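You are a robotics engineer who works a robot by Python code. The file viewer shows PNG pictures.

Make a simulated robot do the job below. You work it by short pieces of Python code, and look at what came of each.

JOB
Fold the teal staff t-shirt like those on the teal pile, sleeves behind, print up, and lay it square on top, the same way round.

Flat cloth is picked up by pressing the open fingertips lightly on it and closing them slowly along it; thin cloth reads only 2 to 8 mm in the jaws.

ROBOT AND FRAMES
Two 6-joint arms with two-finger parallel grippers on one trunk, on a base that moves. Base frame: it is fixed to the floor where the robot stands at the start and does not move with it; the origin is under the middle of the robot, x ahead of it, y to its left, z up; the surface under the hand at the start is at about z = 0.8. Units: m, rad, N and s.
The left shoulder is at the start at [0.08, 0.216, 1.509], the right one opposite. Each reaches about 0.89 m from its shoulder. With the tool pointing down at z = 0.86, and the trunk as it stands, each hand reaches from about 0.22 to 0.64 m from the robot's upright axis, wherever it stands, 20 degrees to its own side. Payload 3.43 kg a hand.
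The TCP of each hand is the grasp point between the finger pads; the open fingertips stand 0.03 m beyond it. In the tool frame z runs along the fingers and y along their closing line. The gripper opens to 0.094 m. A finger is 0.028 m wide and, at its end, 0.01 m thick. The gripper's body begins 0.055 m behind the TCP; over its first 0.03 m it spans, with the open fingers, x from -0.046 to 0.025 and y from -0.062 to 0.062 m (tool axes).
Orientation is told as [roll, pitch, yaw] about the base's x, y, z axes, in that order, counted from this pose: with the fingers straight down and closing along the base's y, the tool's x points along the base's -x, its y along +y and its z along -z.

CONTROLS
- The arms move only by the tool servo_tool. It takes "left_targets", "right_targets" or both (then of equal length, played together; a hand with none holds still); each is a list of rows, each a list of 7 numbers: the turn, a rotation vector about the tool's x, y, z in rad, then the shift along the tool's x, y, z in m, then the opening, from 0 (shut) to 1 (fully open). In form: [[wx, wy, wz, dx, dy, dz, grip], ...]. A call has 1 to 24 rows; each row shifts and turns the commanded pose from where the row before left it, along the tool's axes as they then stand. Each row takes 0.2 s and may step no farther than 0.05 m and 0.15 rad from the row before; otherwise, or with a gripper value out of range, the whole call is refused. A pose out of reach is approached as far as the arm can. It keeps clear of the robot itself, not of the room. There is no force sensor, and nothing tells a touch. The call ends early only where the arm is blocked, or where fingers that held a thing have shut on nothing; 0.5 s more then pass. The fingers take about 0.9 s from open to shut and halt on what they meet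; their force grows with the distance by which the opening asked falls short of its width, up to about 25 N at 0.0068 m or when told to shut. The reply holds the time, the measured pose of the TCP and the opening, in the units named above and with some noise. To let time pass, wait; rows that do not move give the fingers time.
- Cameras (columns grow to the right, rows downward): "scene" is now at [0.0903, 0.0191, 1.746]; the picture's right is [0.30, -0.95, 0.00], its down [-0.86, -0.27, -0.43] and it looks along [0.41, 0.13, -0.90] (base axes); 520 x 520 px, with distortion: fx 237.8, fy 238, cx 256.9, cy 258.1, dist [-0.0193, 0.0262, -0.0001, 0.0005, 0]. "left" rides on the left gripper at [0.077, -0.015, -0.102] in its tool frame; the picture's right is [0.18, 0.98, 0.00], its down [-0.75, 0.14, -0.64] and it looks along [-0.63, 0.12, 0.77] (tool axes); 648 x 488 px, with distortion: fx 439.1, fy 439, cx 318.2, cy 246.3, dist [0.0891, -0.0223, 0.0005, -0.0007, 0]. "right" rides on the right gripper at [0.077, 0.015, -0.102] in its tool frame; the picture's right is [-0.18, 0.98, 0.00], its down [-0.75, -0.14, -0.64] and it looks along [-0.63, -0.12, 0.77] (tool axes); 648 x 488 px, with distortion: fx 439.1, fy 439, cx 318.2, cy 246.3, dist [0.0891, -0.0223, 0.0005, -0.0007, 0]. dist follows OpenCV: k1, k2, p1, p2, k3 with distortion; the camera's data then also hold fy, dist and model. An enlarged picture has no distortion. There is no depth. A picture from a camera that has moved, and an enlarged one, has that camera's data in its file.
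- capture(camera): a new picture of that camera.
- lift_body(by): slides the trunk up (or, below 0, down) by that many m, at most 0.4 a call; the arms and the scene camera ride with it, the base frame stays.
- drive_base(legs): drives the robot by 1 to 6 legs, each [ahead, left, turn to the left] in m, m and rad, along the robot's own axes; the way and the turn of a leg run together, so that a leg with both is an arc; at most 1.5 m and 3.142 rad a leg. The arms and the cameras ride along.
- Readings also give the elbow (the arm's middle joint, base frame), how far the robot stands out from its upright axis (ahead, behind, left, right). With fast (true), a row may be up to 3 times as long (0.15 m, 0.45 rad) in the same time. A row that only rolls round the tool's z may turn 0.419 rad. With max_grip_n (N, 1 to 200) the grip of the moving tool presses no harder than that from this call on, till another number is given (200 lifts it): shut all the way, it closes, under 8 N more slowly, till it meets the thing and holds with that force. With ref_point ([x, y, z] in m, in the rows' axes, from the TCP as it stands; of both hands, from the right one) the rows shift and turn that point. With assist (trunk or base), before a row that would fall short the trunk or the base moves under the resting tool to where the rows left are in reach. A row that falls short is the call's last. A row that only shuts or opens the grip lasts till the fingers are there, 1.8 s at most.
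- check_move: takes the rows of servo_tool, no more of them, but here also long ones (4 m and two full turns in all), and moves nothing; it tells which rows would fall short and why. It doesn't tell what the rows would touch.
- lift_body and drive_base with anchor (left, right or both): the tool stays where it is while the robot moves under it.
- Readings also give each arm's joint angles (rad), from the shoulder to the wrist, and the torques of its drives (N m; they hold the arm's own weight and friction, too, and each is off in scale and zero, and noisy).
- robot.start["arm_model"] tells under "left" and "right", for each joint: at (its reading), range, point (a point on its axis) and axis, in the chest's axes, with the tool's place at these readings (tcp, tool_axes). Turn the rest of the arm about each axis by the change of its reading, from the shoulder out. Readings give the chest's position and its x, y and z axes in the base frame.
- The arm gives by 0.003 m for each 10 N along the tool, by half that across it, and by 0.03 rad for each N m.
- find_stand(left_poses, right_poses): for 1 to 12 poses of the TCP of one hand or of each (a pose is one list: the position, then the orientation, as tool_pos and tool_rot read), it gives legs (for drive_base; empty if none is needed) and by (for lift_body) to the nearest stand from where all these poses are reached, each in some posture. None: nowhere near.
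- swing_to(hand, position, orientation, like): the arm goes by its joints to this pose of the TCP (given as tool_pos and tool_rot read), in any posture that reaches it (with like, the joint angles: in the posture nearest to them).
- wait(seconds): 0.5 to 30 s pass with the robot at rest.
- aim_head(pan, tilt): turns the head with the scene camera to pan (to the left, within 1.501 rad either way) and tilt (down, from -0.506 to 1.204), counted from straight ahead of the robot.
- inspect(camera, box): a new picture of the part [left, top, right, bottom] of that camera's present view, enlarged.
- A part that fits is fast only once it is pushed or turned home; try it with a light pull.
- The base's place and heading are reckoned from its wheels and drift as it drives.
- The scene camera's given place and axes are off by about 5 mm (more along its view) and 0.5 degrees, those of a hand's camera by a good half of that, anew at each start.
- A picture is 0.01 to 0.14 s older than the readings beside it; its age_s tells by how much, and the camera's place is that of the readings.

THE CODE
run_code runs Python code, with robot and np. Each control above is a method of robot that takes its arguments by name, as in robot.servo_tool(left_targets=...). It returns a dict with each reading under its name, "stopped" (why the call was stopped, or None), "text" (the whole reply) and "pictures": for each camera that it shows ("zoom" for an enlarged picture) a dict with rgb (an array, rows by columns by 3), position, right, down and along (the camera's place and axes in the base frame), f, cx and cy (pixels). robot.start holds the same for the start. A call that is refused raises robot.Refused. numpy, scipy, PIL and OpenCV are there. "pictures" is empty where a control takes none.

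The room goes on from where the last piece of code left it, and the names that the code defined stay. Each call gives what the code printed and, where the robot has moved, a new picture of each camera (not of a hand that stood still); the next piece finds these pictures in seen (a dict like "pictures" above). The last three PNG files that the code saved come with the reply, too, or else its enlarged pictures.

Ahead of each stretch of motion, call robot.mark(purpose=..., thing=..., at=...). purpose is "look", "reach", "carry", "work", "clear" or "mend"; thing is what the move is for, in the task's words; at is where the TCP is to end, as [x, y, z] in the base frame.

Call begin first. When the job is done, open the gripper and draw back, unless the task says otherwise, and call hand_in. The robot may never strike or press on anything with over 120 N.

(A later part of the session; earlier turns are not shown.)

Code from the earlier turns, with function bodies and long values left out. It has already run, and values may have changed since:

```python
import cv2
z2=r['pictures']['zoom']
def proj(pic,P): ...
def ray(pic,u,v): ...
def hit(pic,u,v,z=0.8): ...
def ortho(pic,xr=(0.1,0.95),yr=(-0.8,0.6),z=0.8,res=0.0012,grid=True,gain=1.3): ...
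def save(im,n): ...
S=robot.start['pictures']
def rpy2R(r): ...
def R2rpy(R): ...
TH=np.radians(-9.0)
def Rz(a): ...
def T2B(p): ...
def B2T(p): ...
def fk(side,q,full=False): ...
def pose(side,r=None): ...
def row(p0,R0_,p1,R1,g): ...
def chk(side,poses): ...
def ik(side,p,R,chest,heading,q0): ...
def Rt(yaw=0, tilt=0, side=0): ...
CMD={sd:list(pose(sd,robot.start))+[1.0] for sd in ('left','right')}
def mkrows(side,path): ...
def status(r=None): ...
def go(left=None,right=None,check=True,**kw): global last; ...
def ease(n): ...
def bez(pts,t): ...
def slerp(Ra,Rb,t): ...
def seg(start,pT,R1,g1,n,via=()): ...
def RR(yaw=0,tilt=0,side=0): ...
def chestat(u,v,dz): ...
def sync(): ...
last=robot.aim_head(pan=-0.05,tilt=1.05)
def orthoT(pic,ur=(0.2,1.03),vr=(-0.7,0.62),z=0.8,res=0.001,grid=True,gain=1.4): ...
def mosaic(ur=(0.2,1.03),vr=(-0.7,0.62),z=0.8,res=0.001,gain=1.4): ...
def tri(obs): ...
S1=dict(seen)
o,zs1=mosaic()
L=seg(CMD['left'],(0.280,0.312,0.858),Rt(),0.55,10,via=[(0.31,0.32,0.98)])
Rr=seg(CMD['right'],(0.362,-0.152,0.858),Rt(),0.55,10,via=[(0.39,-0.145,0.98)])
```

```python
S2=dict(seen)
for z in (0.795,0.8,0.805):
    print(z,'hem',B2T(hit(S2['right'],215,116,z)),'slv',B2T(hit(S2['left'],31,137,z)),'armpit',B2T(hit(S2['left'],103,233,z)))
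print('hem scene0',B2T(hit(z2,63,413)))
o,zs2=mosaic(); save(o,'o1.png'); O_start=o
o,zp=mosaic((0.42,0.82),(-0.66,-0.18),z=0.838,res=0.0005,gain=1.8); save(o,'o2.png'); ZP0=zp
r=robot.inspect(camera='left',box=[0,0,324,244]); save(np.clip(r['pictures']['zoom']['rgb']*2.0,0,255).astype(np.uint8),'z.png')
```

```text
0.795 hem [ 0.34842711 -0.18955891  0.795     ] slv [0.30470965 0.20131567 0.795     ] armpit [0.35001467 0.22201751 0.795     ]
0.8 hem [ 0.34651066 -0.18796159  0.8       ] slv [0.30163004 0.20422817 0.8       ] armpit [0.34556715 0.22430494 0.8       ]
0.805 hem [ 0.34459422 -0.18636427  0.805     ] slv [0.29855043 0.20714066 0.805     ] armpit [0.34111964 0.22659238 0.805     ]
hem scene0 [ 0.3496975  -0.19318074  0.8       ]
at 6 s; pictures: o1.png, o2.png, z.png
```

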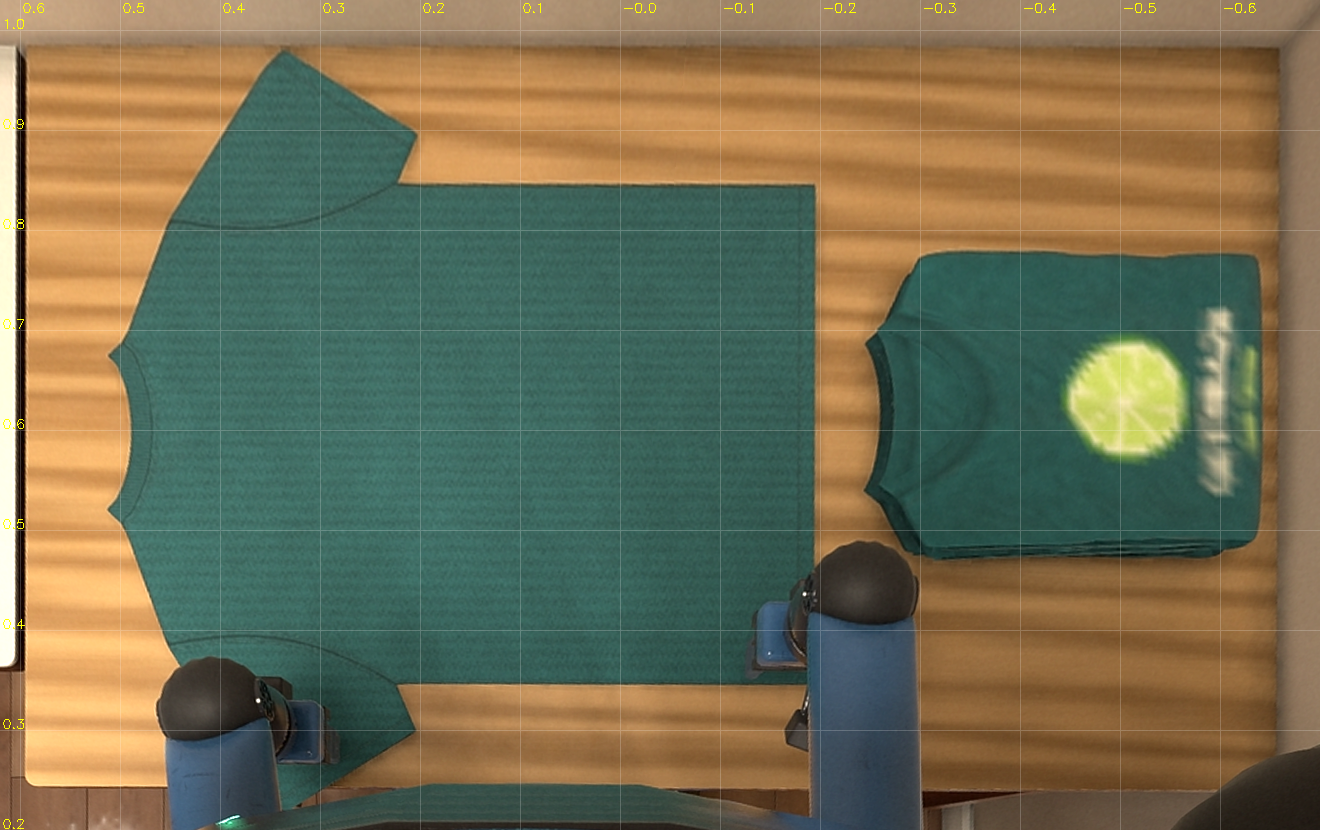

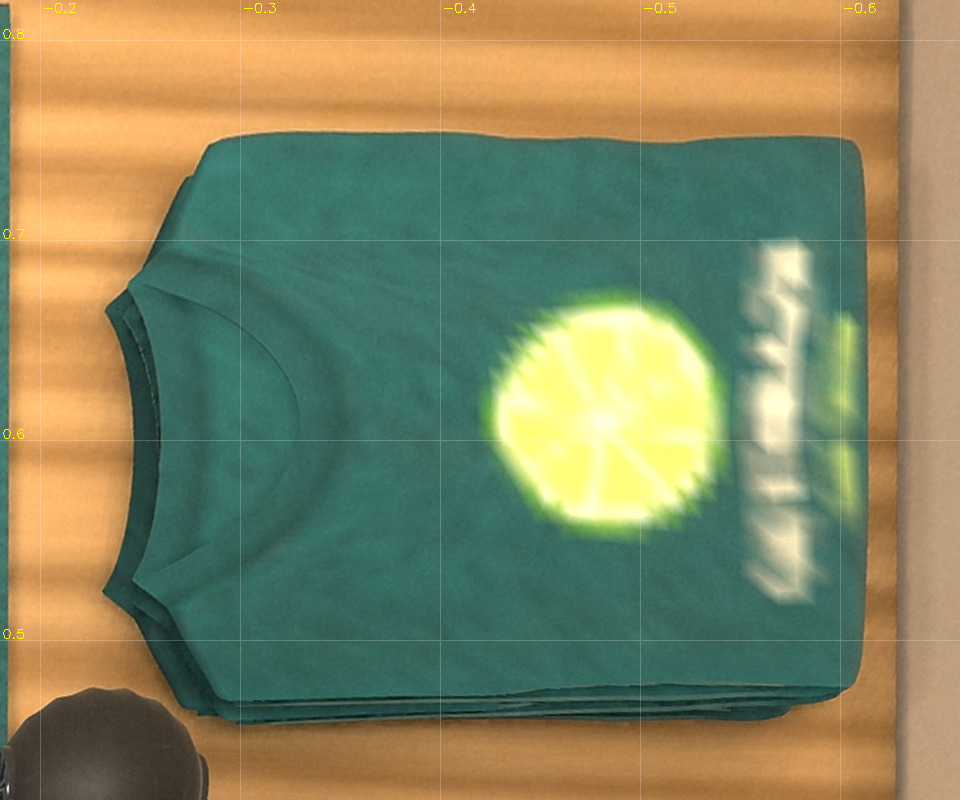

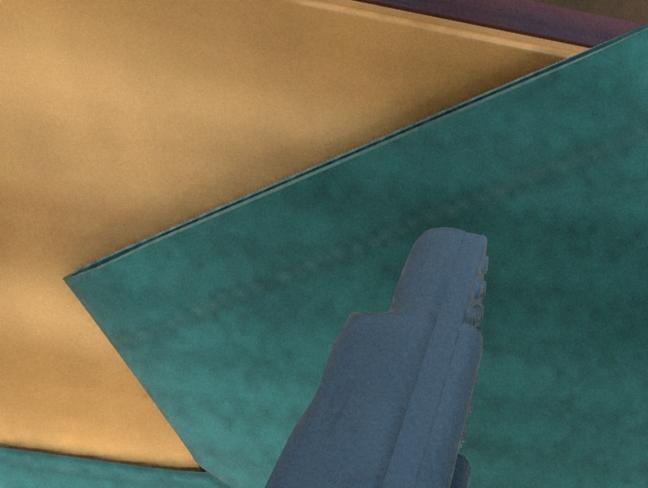

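```python
L=seg(CMD['left'],(0.280,0.312,0.8295),Rt(),0.55,4)
Rr=seg(CMD['right'],(0.362,-0.152,0.8295),Rt(),0.55,4)
go(L,Rr); status()
```

```text
left T [0.2802 0.3117 0.8324] err mm [ 0.2 -0.3  2.9] rot err [-0.    -0.003 -0.002] w 0.051 q [0.199, -0.529, 0.0, 1.763, 0.0, -1.23, -0.199] tq [-0.34, -2.36, 0.74, 4.63, -0.01, -0.1, 0.12]
right T [ 0.3618 -0.1528  0.8324] err mm [-0.2 -0.8  2.9] rot err [-0.002 -0.002 -0.002] w 0.051 q [0.026, -0.326, 0.0, 1.641, -0.002, -1.312, -0.026] tq [-0.21, -0.5, -0.22, 3.53, -0.01, 0.02, -0.02]
t 7.0 chest [0.0748, 0.0584, 1.5088] base [0.0744, 0.0608, -0.157] out [0.34, 0.4, 0.34, 0.35] stopped None
at 7 s; pictures: scene, right, left
```

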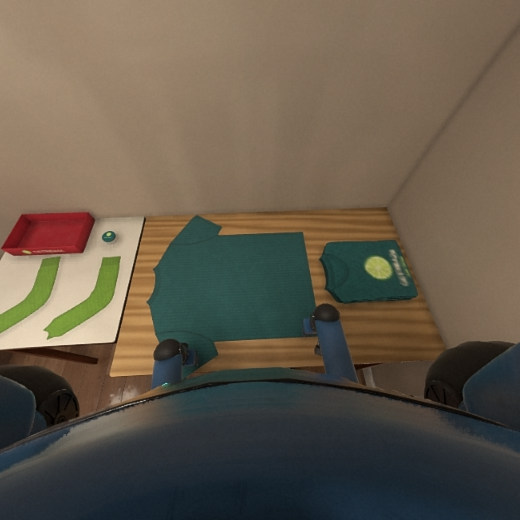

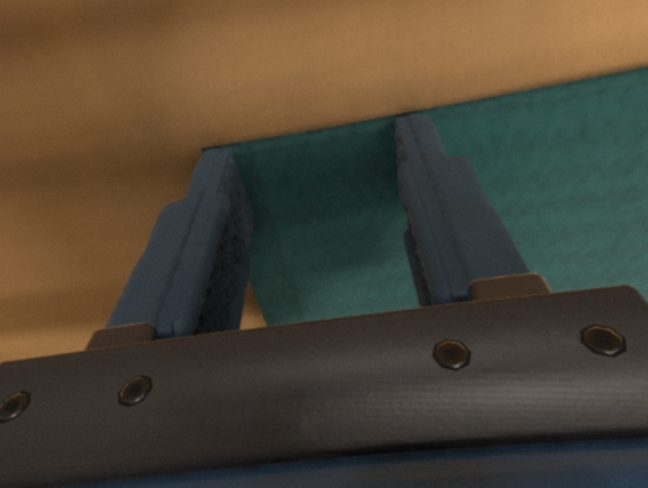

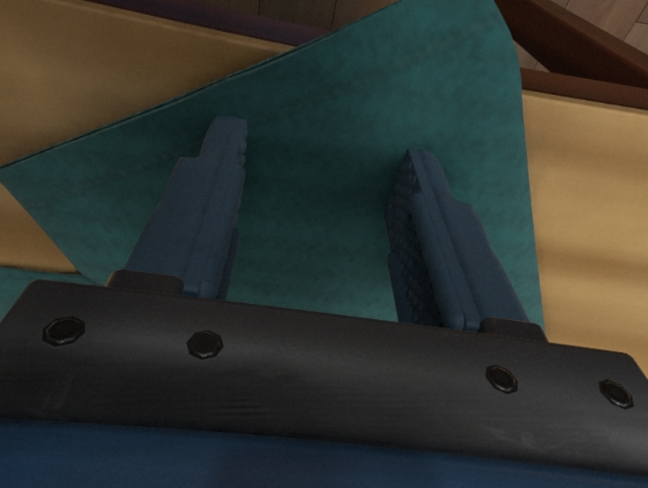

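```python
def hold(sd,gs,dz=None):
    p,R,g=CMD[sd]
    return [(p+np.array([0,0,0 if dz is None else dz[i]]),R,x) for i,x in enumerate(gs)]
gs=[0.47,0.39,0.31,0.23,0.15,0.0]
robot.mark(purpose='reach',thing='teal staff t-shirt, pinch near sleeve and hem corner',at=list(T2B([0.280,0.312,0.83])))
go(hold('left',gs),hold('right',gs)); status()
```

```text
left T [0.2803 0.3113 0.8324] err mm [ 0.3 -0.7  2.9] rot err [-0.    -0.003 -0.004] w 0.0049 q [0.197, -0.531, 0.0, 1.765, 0.002, -1.232, -0.201] tq [0.37, -2.06, 0.58, 4.65, -0.07, 0.09, 0.11]
right T [ 0.3621 -0.1523  0.8324] err mm [ 0.1 -0.3  2.9] rot err [-0.006 -0.003  0.002] w 0.0042 q [0.021, -0.328, 0.0, 1.642, -0.005, -1.312, -0.023] tq [-0.04, 0.33, -0.26, 3.87, 0.02, -0.1, -0.02]
t 14.8 chest [0.0754, 0.0582, 1.5084] base [0.0744, 0.0608, -0.157] out [0.34, 0.4, 0.34, 0.35] stopped None
at 15 s; pictures: scene, right, left
```

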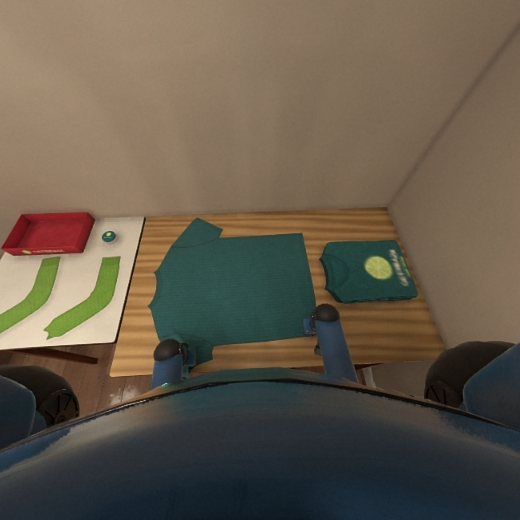

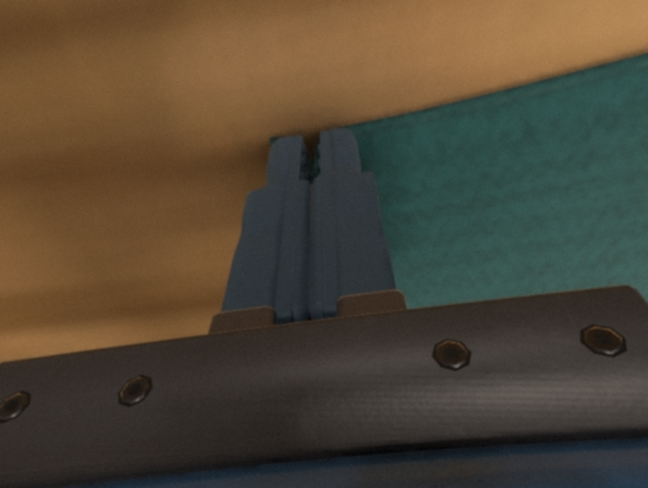

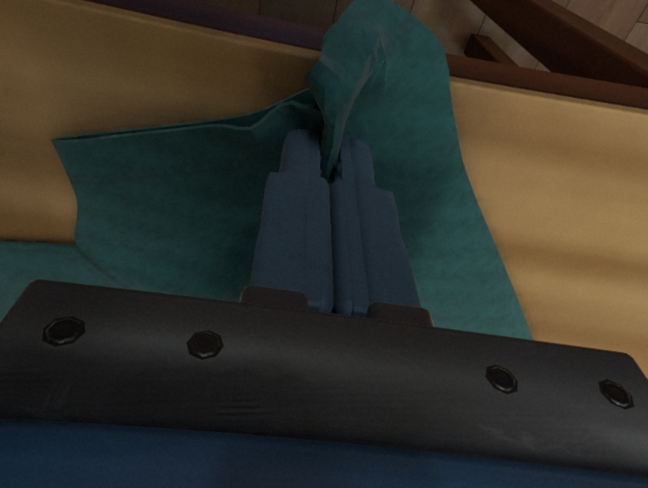

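```python
o,zs=mosaic(); save(o,'o1.png')
r=robot.inspect(camera='right',box=[230,90,400,220]); save(np.clip(r['pictures']['zoom']['rgb']*2.0,0,255).astype(np.uint8),'z.png')
```

```text
at 15 s; pictures: o1.png, z.png
```

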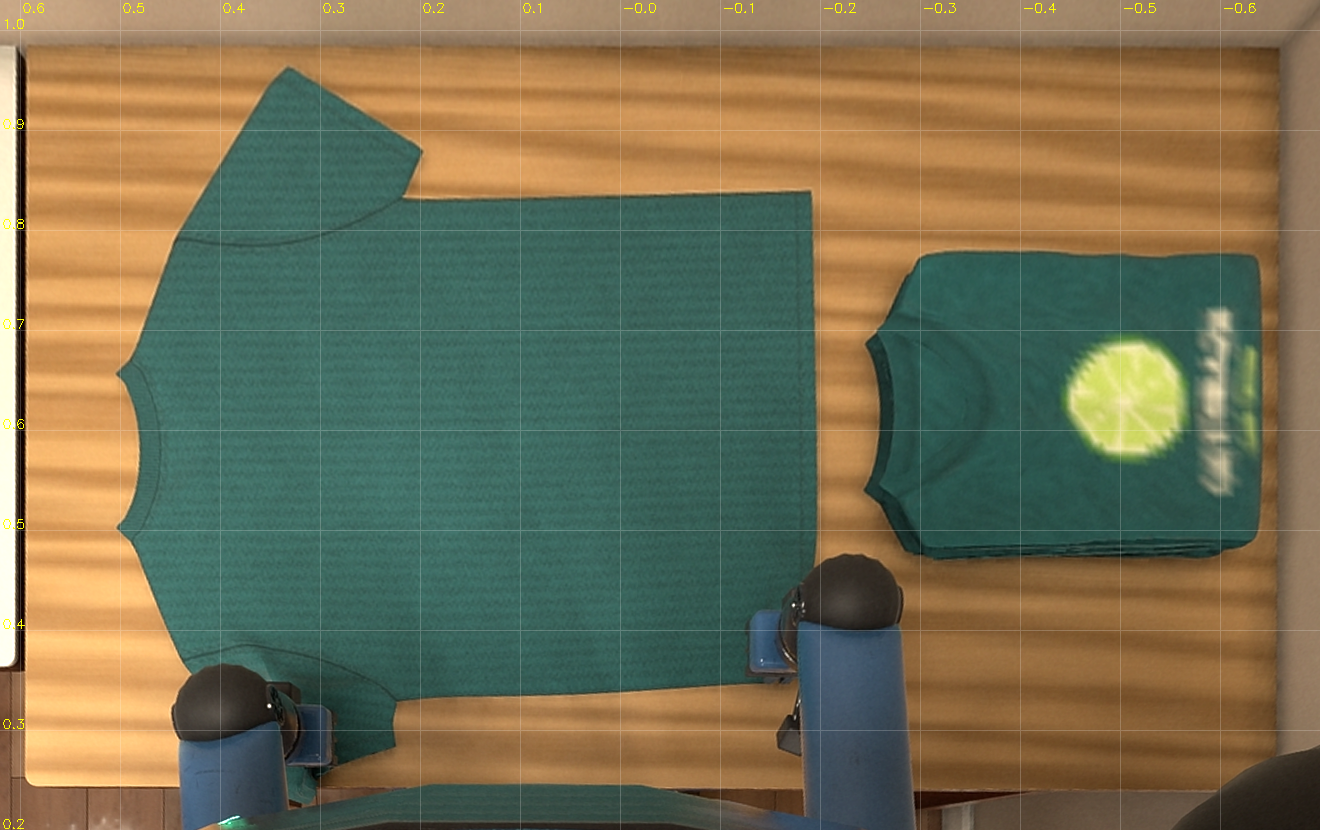

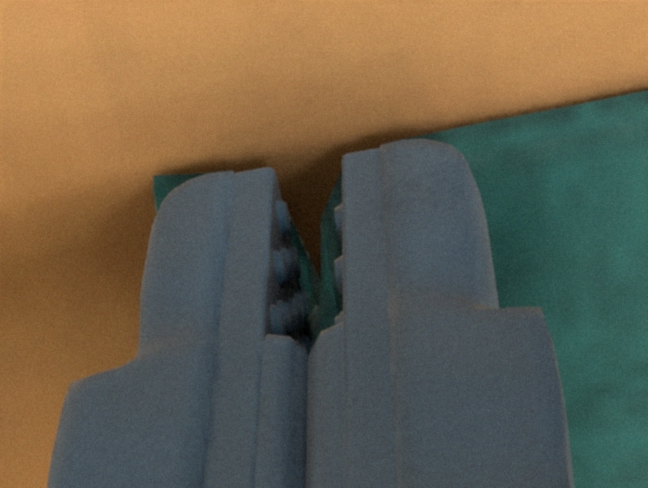

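```python
def tipT(sd):
    p,R,g=CMD[sd]; return B2T(p+0.03*R[:,2])
def fromtip(tip,R): return T2B(tip)-0.03*R[:,2]
def arc(sd,end,h,R1,n,g=0.0,vfast=3.0):
    a=tipT(sd); R=CMD[sd][1]; end=np.array(end,float); out=[]
    for t in ease(n):
        s=0.6*t+0.4*(0.5-0.5*np.cos(np.pi*t))
        p=a+(end-a)*s; p[1]=a[1]+(end[1]-a[1])*min(1,vfast*t) if vfast else p[1]
        p[2]=a[2]+(end[2]-a[2])*t+h*np.sin(np.pi*t)
        Rk=slerp(R,R1,t); out.append((fromtip(p,Rk),Rk,g))
    return out
robot.mark(purpose='work',thing='fold the near side and sleeve of the t-shirt onto its back',at=list(T2B([0.575,0.299,0.853])))
L=arc('left',(0.572,0.299,0.824),0.120,Rt(0,np.radians(-12)),18)
Rr=arc('right',(0.505,-0.133,0.820),0.058,Rt(0,np.radians(-20)),18)
go(L,Rr); status()
o,zs=mosaic(); save(o,'o1.png')
```

```text
left T [0.5781 0.2989 0.8535] err mm [-0.2 -0.1  0.2] rot err [-0.002 -0.003  0.003] w 0.0046 q [0.031, 0.435, 0.0, 0.796, -0.003, -1.436, -0.026] tq [-0.26, 16.54, 0.43, 5.94, 0.11, -0.3, 0.07]
right T [ 0.5152 -0.133   0.8488] err mm [-0.1 -0.   0.6] rot err [-0.003 -0.007  0.001] w 0.0041 q [-0.033, 0.314, 0.0, 0.942, 0.009, -1.6, 0.03] tq [0.31, 13.65, -0.16, 4.86, -0.06, -0.3, -0.02]
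t 18.9 chest [0.0769, 0.0583, 1.5084] base [0.0744, 0.0608, -0.157] out [0.6, 0.4, 0.34, 0.35] stopped None
at 19 s; pictures: scene, right, left, o1.png
```

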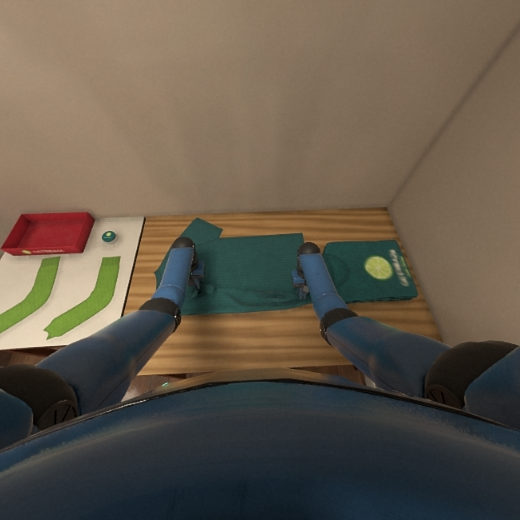

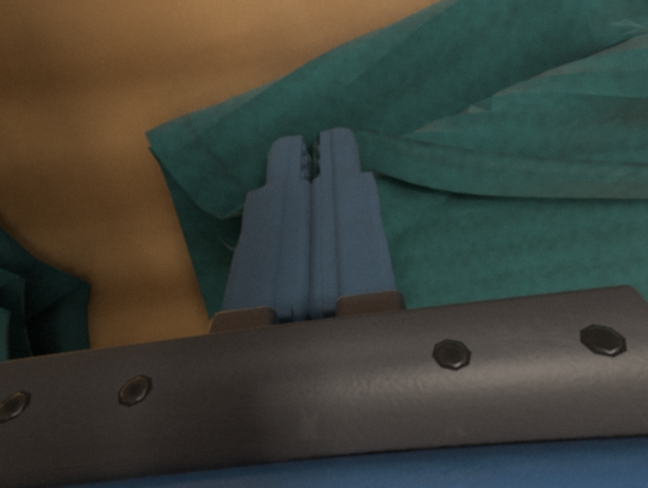

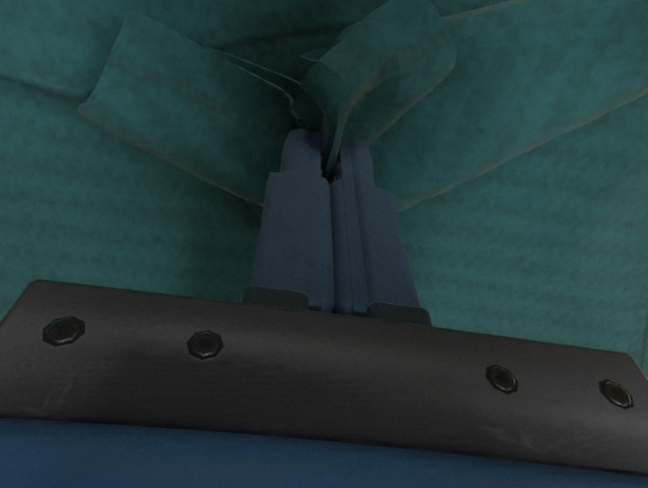

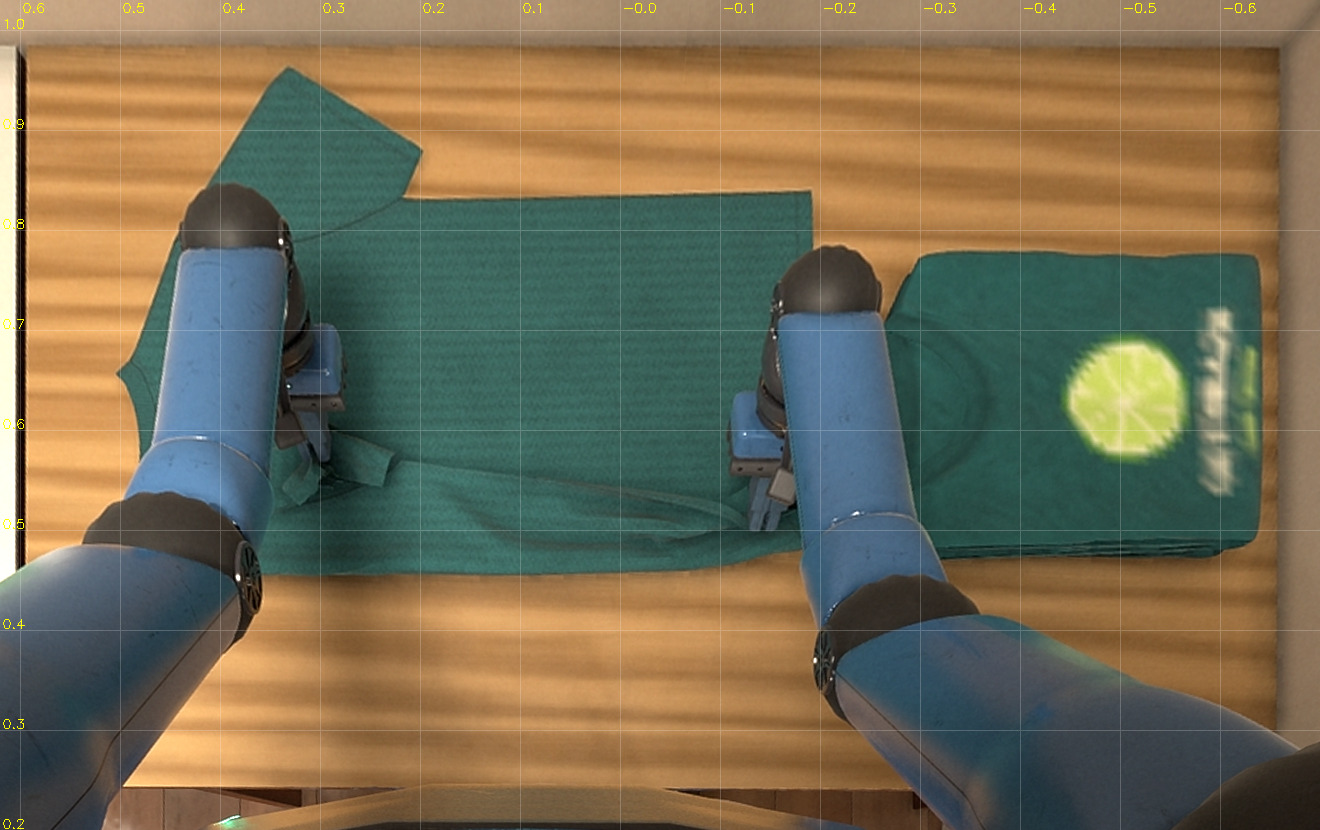

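```python
o,zs=mosaic((0.40,0.68),(-0.25,0.45),z=0.805,res=0.0005,gain=2.0); save(o,'o1.png')
def bright(p,g=2.0): return np.clip(p['rgb']*g,0,255).astype(np.uint8)
save(orthoT(seen['right'],(0.42,0.66),(-0.28,0.05),z=0.805,res=0.0004,gain=2),'o2.png')
save(orthoT(seen['left'],(0.45,0.70),(0.15,0.48),z=0.805,res=0.0004,gain=2.5),'o3.png')
```

```text
at 19 s; pictures: o1.png, o2.png, o3.png
```

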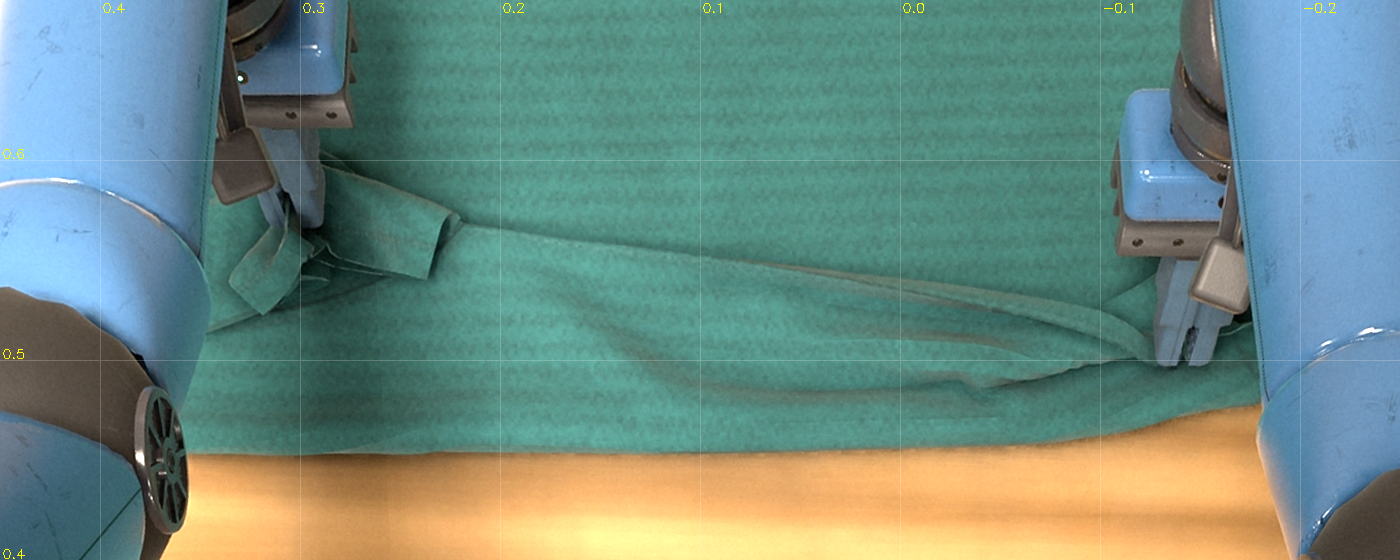

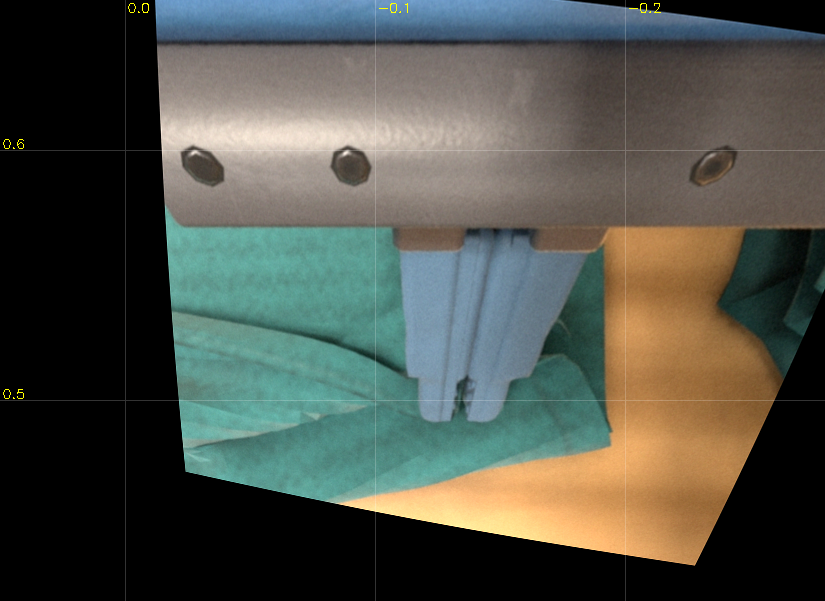

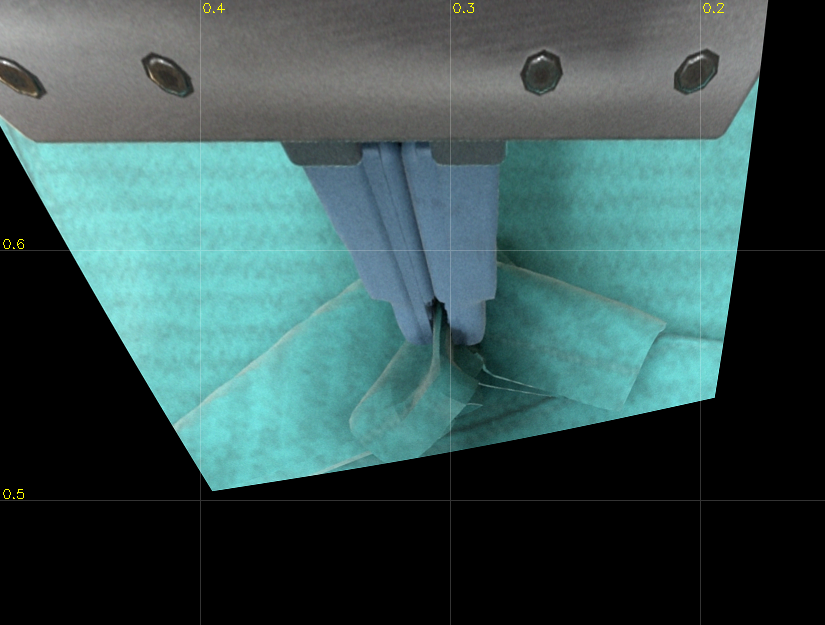

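```python
def tipseg(sd,tip,R1,g1,n,via=(),start=None):
    p,R,g=start or CMD[sd]; a=B2T(p+0.03*R[:,2]); pts=[a]+[np.array(v,float) for v in via]+[np.array(tip,float)]
    out=[]
    for t in ease(n):
        Rk=slerp(R,R1,t); out.append((fromtip(bez(pts,t),Rk),Rk,g+(g1-g)*t))
    return out
robot.mark(purpose='work',thing='lay the near sleeve and side down on the t-shirt',at=list(T2B([0.575,0.299,0.84])))
L=tipseg('left',(0.574,0.300,0.808),CMD['left'][1],0,3)
Rr=tipseg('right',(0.505,-0.135,0.809),CMD['right'][1],0,3)
go(L,Rr); status()
```

```text
left T [0.5795 0.3001 0.8396] err mm [-0.8  0.1  2.3] rot err [-0.002 -0.003  0.002] w 0.0046 q [0.035, 0.489, 0.0, 0.653, -0.003, -1.349, -0.028] tq [0.18, 14.75, 0.67, 5.39, 0.07, 0.11, 0.03]
right T [ 0.5153 -0.135   0.8393] err mm [-0.   0.   2.1] rot err [0.    0.002 0.   ] w 0.0041 q [-0.028, 0.346, 0.0, 0.857, 0.009, -1.553, 0.024] tq [-0.56, 12.17, -0.36, 4.35, 0.01, 0.1, -0.09]
t 20.1 chest [0.0752, 0.0587, 1.5086] base [0.0744, 0.0609, -0.157] out [0.6, 0.4, 0.34, 0.35] stopped None
at 20 s; pictures: scene, right, left
```

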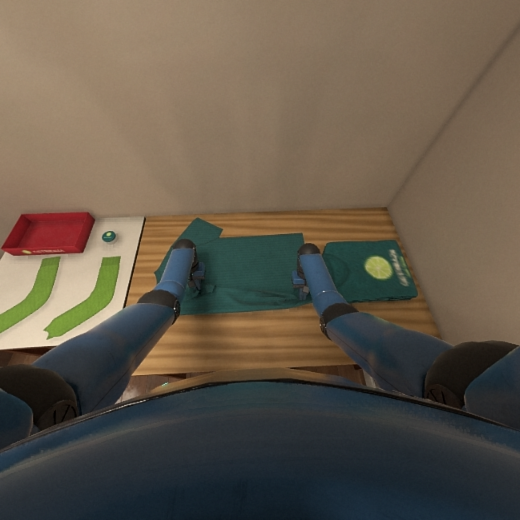

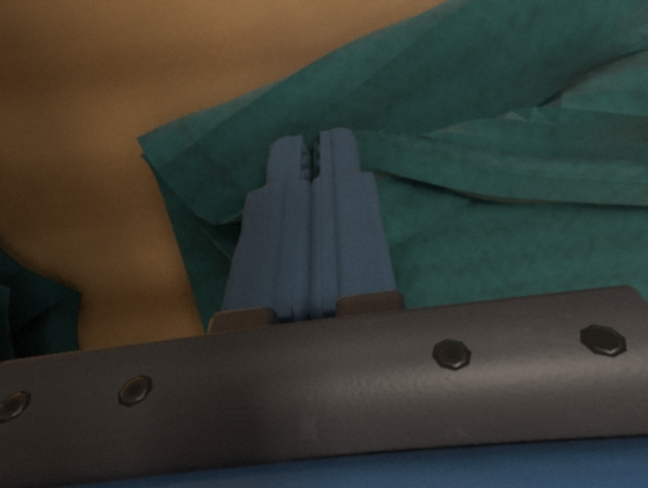

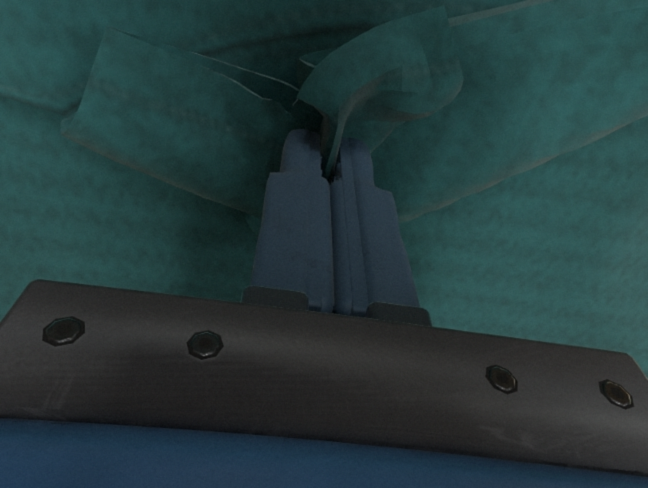

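```python
robot.mark(purpose='clear',thing='near sleeve and side of the t-shirt',at=list(T2B([0.60,0.30,0.97])))
def chain(sd,items):
    st=CMD[sd]; out=[]
    for it in items:
        out+=tipseg(sd,*it[:4],via=it[4] if len(it)>4 else (),start=st); st=out[-1]
    return out
RL=CMD['left'][1]; RRr=CMD['right'][1]
L=chain('left',[((0.574,0.300,0.8125),RL,0.15,1),((0.575,0.300,0.815),RL,0.5,4),((0.66,0.305,0.98),Rt(0,np.radians(22)),0.5,8,[(0.578,0.30,0.90)])])
Rr=chain('right',[((0.505,-0.139,0.8125),RRr,0.15,1),((0.506,-0.153,0.815),RRr,0.5,4),((0.60,-0.153,0.98),Rt(0,np.radians(18)),0.5,8,[(0.512,-0.153,0.90)])])
go(L,Rr); status()
o,zs=mosaic(); save(o,'o1.png')
```

```text
left T [0.6486 0.305  1.0083] err mm [-0.2  0.   0.5] rot err [-0.002 -0.003  0.001] w 0.0472 q [0.049, 0.199, 0.0, 1.607, 0.019, -1.419, -0.045] tq [-0.46, 14.2, 0.38, 7.55, 0.04, 0.42, 0.14]
right T [ 0.5909 -0.1526  1.009 ] err mm [0.1 0.4 0.5] rot err [-0.005 -0.001  0.001] w 0.0474 q [0.014, 0.08, 0.0, 1.775, 0.0, -1.541, -0.016] tq [-0.08, 10.5, 0.21, 5.53, 0.06, 0.42, -0.1]
t 23.3 chest [0.0764, 0.0583, 1.5084] base [0.0744, 0.0608, -0.157] out [0.61, 0.4, 0.34, 0.35] stopped None
at 23 s; pictures: scene, right, left, o1.png
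```

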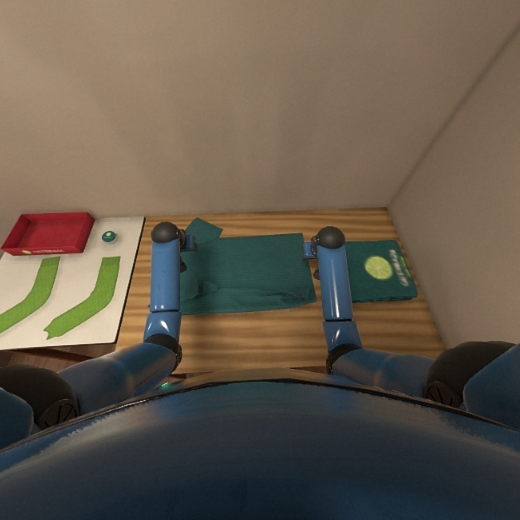

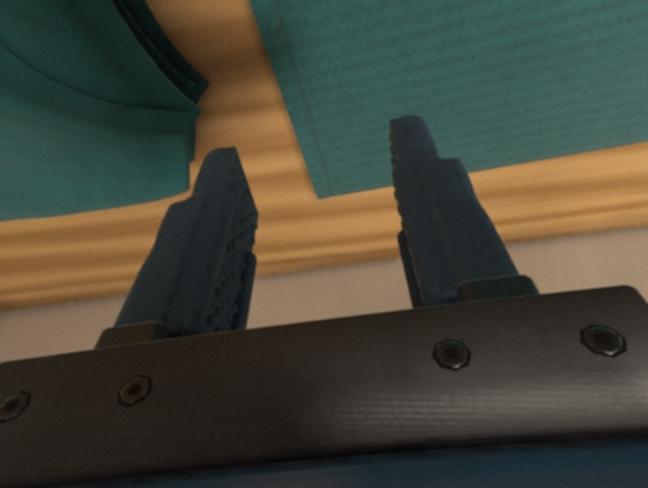

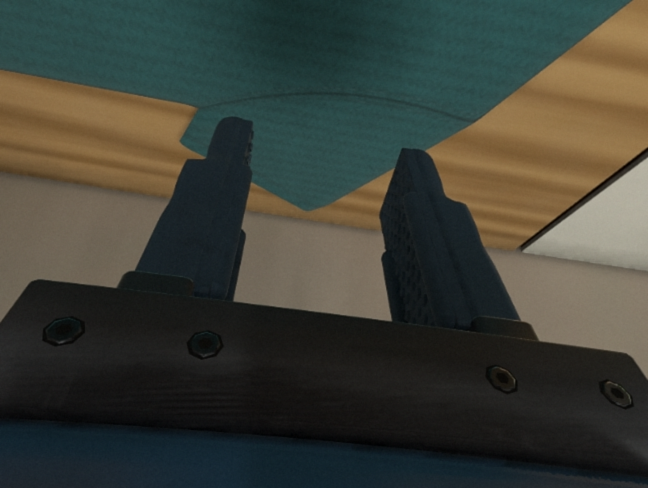

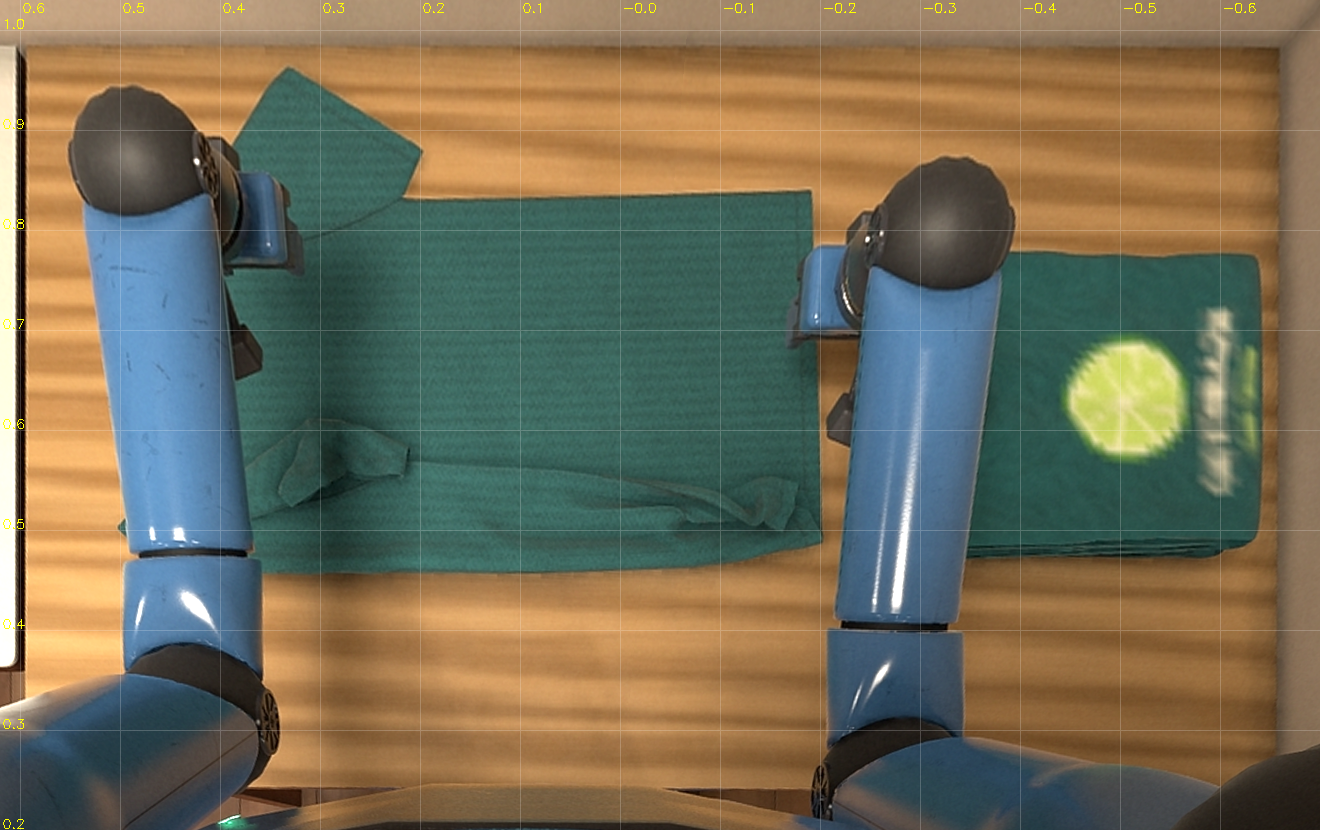

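```python
o,zs=mosaic((0.42,0.66),(-0.25,0.0),z=0.805,res=0.0003,gain=2.0); save(o,'o1.png')
o,zs=mosaic((0.42,0.66),(0.15,0.40),z=0.805,res=0.0003,gain=2.4); save(o,'o2.png')
S3=dict(seen)
print('sleeve tip',B2T(hit(S3['left'],309,211)),'armpit',B2T(hit(S3['left'],197,108)),'shoulder',B2T(hit(S3['left'],476,121)),'hem',B2T(hit(S3['right'],319,198)))
ch=np.array(last['chest position'])
for dz,tilt in ((-0.22,42),(-0.24,40),(-0.26,40),(-0.24,44)):
  for sd,pts in (('left',[(0.92,0.318),(0.73,0.315,0.96),(0.60,0.315)]),('right',[(0.825,-0.15),(0.69,-0.15)])):
    q=np.array(last[sd+'_joint angles'])
    for p in pts:
        R=Rt(0,np.radians(tilt)); tip=[p[0],p[1],p[2] if len(p)>2 else 0.808]
        q1,e=ik(sd,fromtip(tip,R),R,ch+[0,0,dz],TH,q); 
        el=fk(sd,q1,True)[2][3]
        print(dz,tilt,sd,p,np.round(q1,2),round(e,4),'elbow',np.round(el+B2T(ch)+[0,0,dz],2))
```

```text
sleeve tip [0.96531746 0.33486466 0.8       ] armpit [0.83369861 0.21804673 0.8       ] shoulder [0.7917869  0.44793339 0.8       ] hem [ 0.83851351 -0.1831143   0.8       ]
-0.22 42 left (0.92, 0.318) [ 0.05  1.01  0.    0.22  0.07 -0.49 -0.1 ] 0.0049 elbow [0.47 0.3  1.13]
-0.22 42 left (0.73, 0.315, 0.96) [ 0.07  0.35  0.    1.91  0.05 -1.53 -0.05] 0.0 elbow [0.31 0.3  0.96]
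-0.22 42 left (0.6, 0.315) [ 0.1  -0.15  0.    2.02  0.07 -1.14 -0.11] 0.0 elbow [0.13 0.28 0.92]
-0.22 42 right (0.825, -0.15) [ 0.01  0.49  0.    1.19  0.01 -0.94 -0.01] 0.0 elbow [ 0.35 -0.15  0.99]
-0.22 42 right (0.69, -0.15) [ 0.01  0.09  0.    1.75  0.01 -1.11 -0.01] 0.0 elbow [ 0.22 -0.15  0.93]
-0.24 40 left (0.92, 0.318) [ 0.05  1.04  0.    0.22  0.06 -0.57 -0.09] 0.0 elbow [0.48 0.3  1.12]
-0.24 40 left (0.73, 0.315, 0.96) [ 0.07  0.4   0.    1.92  0.04 -1.63 -0.05] 0.0 elbow [0.32 0.3  0.95]
-0.24 40 left (0.6, 0.315) [ 0.1  -0.11  0.    2.06  0.07 -1.26 -0.1 ] 0.0 elbow [0.14 0.28 0.9 ]
-0.24 40 right (0.825, -0.15) [ 0.01  0.51  0.    1.23  0.01 -1.04 -0.01] 0.0 elbow [ 0.35 -0.15  0.97]
-0.24 40 right (0.69, -0.15) [ 0.01  0.12  0.    1.8   0.01 -1.22 -0.01] 0.0 elbow [ 0.23 -0.15  0.91]
-0.26 40 left (0.92, 0.318) [ 0.05  0.93  0.    0.52  0.05 -0.76 -0.08] 0.0 elbow [0.46 0.3  1.06]
-0.26 40 left (0.73, 0.315, 0.96) [ 0.07  0.44  0.    1.94  0.04 -1.68 -0.05] 0.0 elbow [0.33 0.3  0.94]
-0.26 40 left (0.6, 0.315) [ 0.1  -0.1   0.    2.11  0.07 -1.32 -0.09] 0.0 elbow [0.15 0.29 0.88]
-0.26 40 right (0.825, -0.15) [ 0.01  0.51  0.    1.29  0.01 -1.1  -0.01] 0.0 elbow [ 0.36 -0.15  0.95]
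-0.26 40 right (0.69, -0.15) [ 0.01  0.14  0.    1.84  0.01 -1.28 -0.01] 0.0 elbow [ 0.23 -0.15  0.89]
-0.24 44 left (0.92, 0.318) [ 0.05  0.9   0.    0.49  0.06 -0.62 -0.09] 0.0 elbow [0.45 0.3  1.07]
-0.24 44 left (0.73, 0.315, 0.96) [ 0.07  0.36  0.    1.95  0.05 -1.54 -0.05] 0.0 elbow [0.31 0.3  0.94]
-0.24 44 left (0.6, 0.315) [ 0.1  -0.15  0.    2.07  0.08 -1.15 -0.11] 0.0 elbow [0.13 0.28 0.9 ]
-0.24 44 right (0.825, -0.15) [ 0.01  0.47  0.    1.27  0.01 -0.97 -0.01] 0.0 elbow [ 0.34 -0.15  0.96]
-0.24 44 right (0.69, -0.15) [ 0.01  0.09  0.    1.81  0.01 -1.13 -0.01] 0.0 elbow [ 0.21 -0.15  0.91]
at 23 s; pictures: o1.png, o2.png
```

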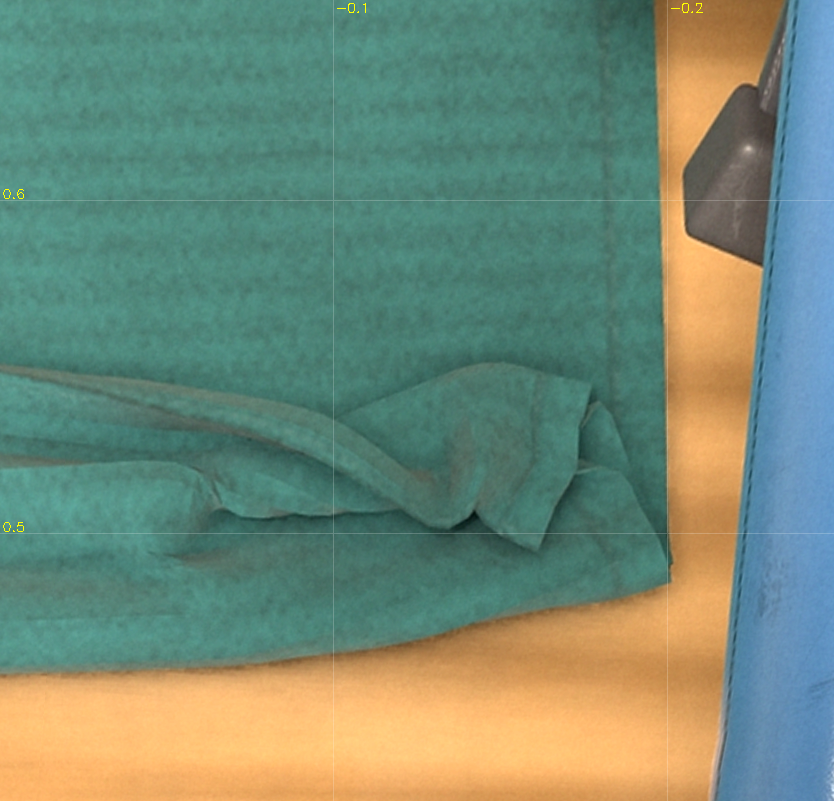

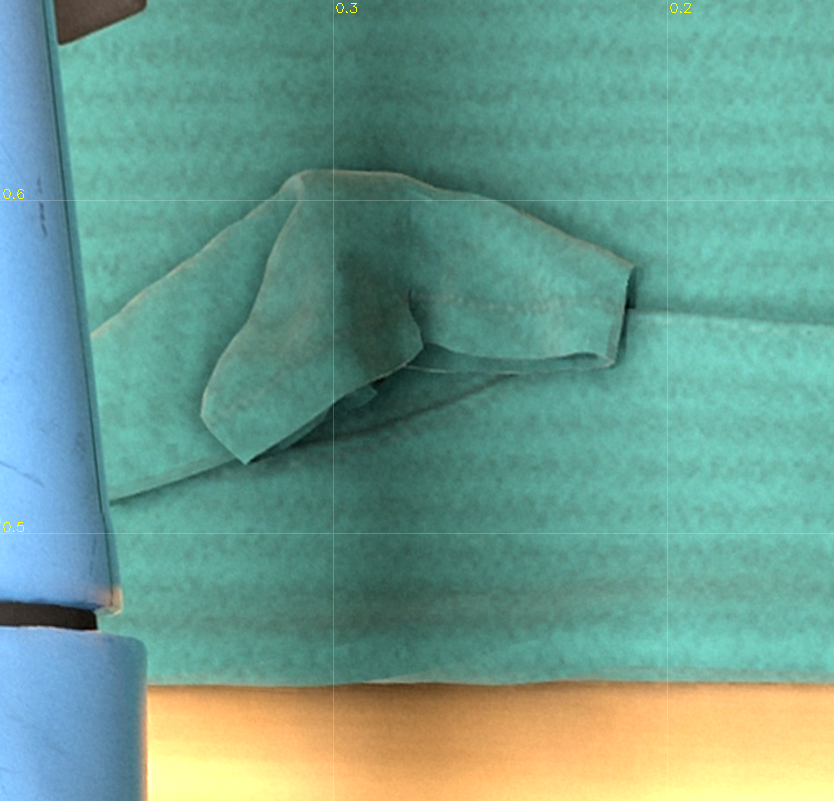

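```python
robot.mark(purpose='reach',thing='teal staff t-shirt, far sleeve and hem corner',at=list(fromtip([0.922,0.316,0.81],Rt(0,np.radians(44)))))
RLf=Rt(0,np.radians(44)); RRf=Rt(0,np.radians(36))
L=tipseg('left',(0.918,0.316,1.095),RLf,0.48,9)
Rr=tipseg('right',(0.829,-0.166,1.095),RRf,0.48,9)
go(L,Rr)
last=robot.lift_body(by=-0.25); 
for sd in CMD: CMD[sd][0]=CMD[sd][0]+[0,0,-0.25]
status()
```

```text
left T [0.8962 0.3162 0.8681] err mm [-1.   0.2  1.5] rot err [-0.001  0.002  0.003] w 0.0442 q [0.052, 0.815, 0.0, 0.805, 0.045, -0.855, -0.065] tq [-0.27, 24.23, 0.39, 7.42, 0.12, 1.02, 0.08]
right T [ 0.8114 -0.166   0.8704] err mm [-0.  -0.   1.1] rot err [-0.003  0.001 -0.   ] w 0.0444 q [0.033, 0.586, 0.0, 1.288, 0.019, -1.246, -0.035] tq [-0.6, 20.5, -0.28, 6.16, 0.08, 0.56, -0.03]
t 29.4 chest [0.0763, 0.0582, 1.2586] base [0.0744, 0.0608, -0.157] out [0.86, 0.4, 0.34, 0.35] stopped None
at 29 s; pictures: scene, right, left
```

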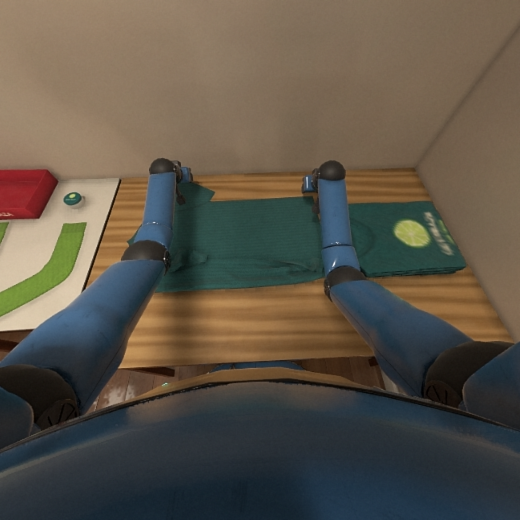

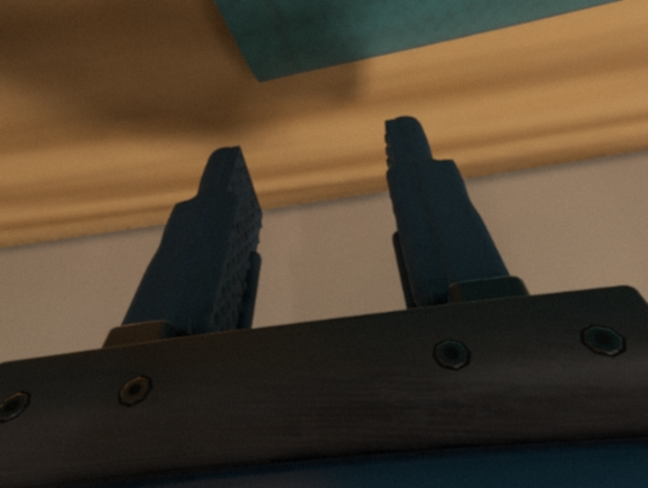

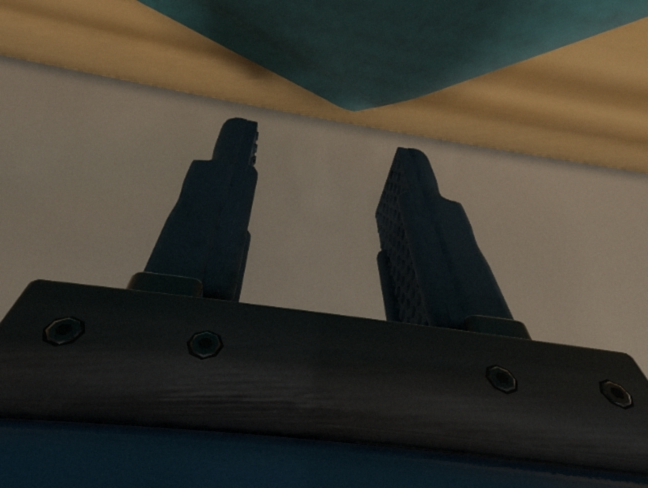

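```python
S4=dict(seen)
print('hem',B2T(hit(S4['right'],259,81,0.802)),'sleeve tip',B2T(hit(S4['left'],352,111,0.802)))
def toolhit(sd,pic,u,v,axis,val):
    p,R=pose(sd); o=R.T@(pic['position']-p); d=R.T@ray(pic,u,v); t=(val-o[axis])/d[axis]; return o+t*d
w=last['right_gripper_width']/2
for (u,v,y) in ((239,146,-w),(262,210,-w),(386,121,w)): print(np.round(toolhit('right',S4['right'],u,v,1,y),4), np.round(toolhit('right',S4['right'],u,v,2,0.03),4))
r=robot.inspect(camera='left',box=[340,130,480,330]); save(bright(r['pictures']['zoom'],3.5),'z.png')
r=robot.inspect(camera='scene',box=[170,330,340,400]); zb=r['pictures']['zoom']; save(bright(zb,2.5),'zb.png')
for z in (0.2,0.3,0.4): print(z,B2T(hit(S4['scene'],212,366,z)),B2T(hit(S4['scene'],302,363,z)))
```

```text
hem [ 0.83472271 -0.18373325  0.802     ] sleeve tip [0.96294801 0.33262503 0.802     ]
[ 0.0148 -0.0222  0.0309] [ 0.0152 -0.022   0.03  ]
[-0.0127 -0.0222  0.0328] [-0.0108 -0.0214  0.03  ]
[ 0.0378  0.0222 -0.0186] [0.0149 0.0259 0.03  ]
0.2 [0.29644518 0.28491627 0.2       ] [ 0.28725117 -0.16810824  0.2       ]
0.3 [0.28628886 0.26808301 0.3       ] [ 0.27780154 -0.15012025  0.3       ]
0.4 [0.27613255 0.25124975 0.4       ] [ 0.26835191 -0.13213226  0.4       ]
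at 29 s; pictures: z.png, zb.png
```

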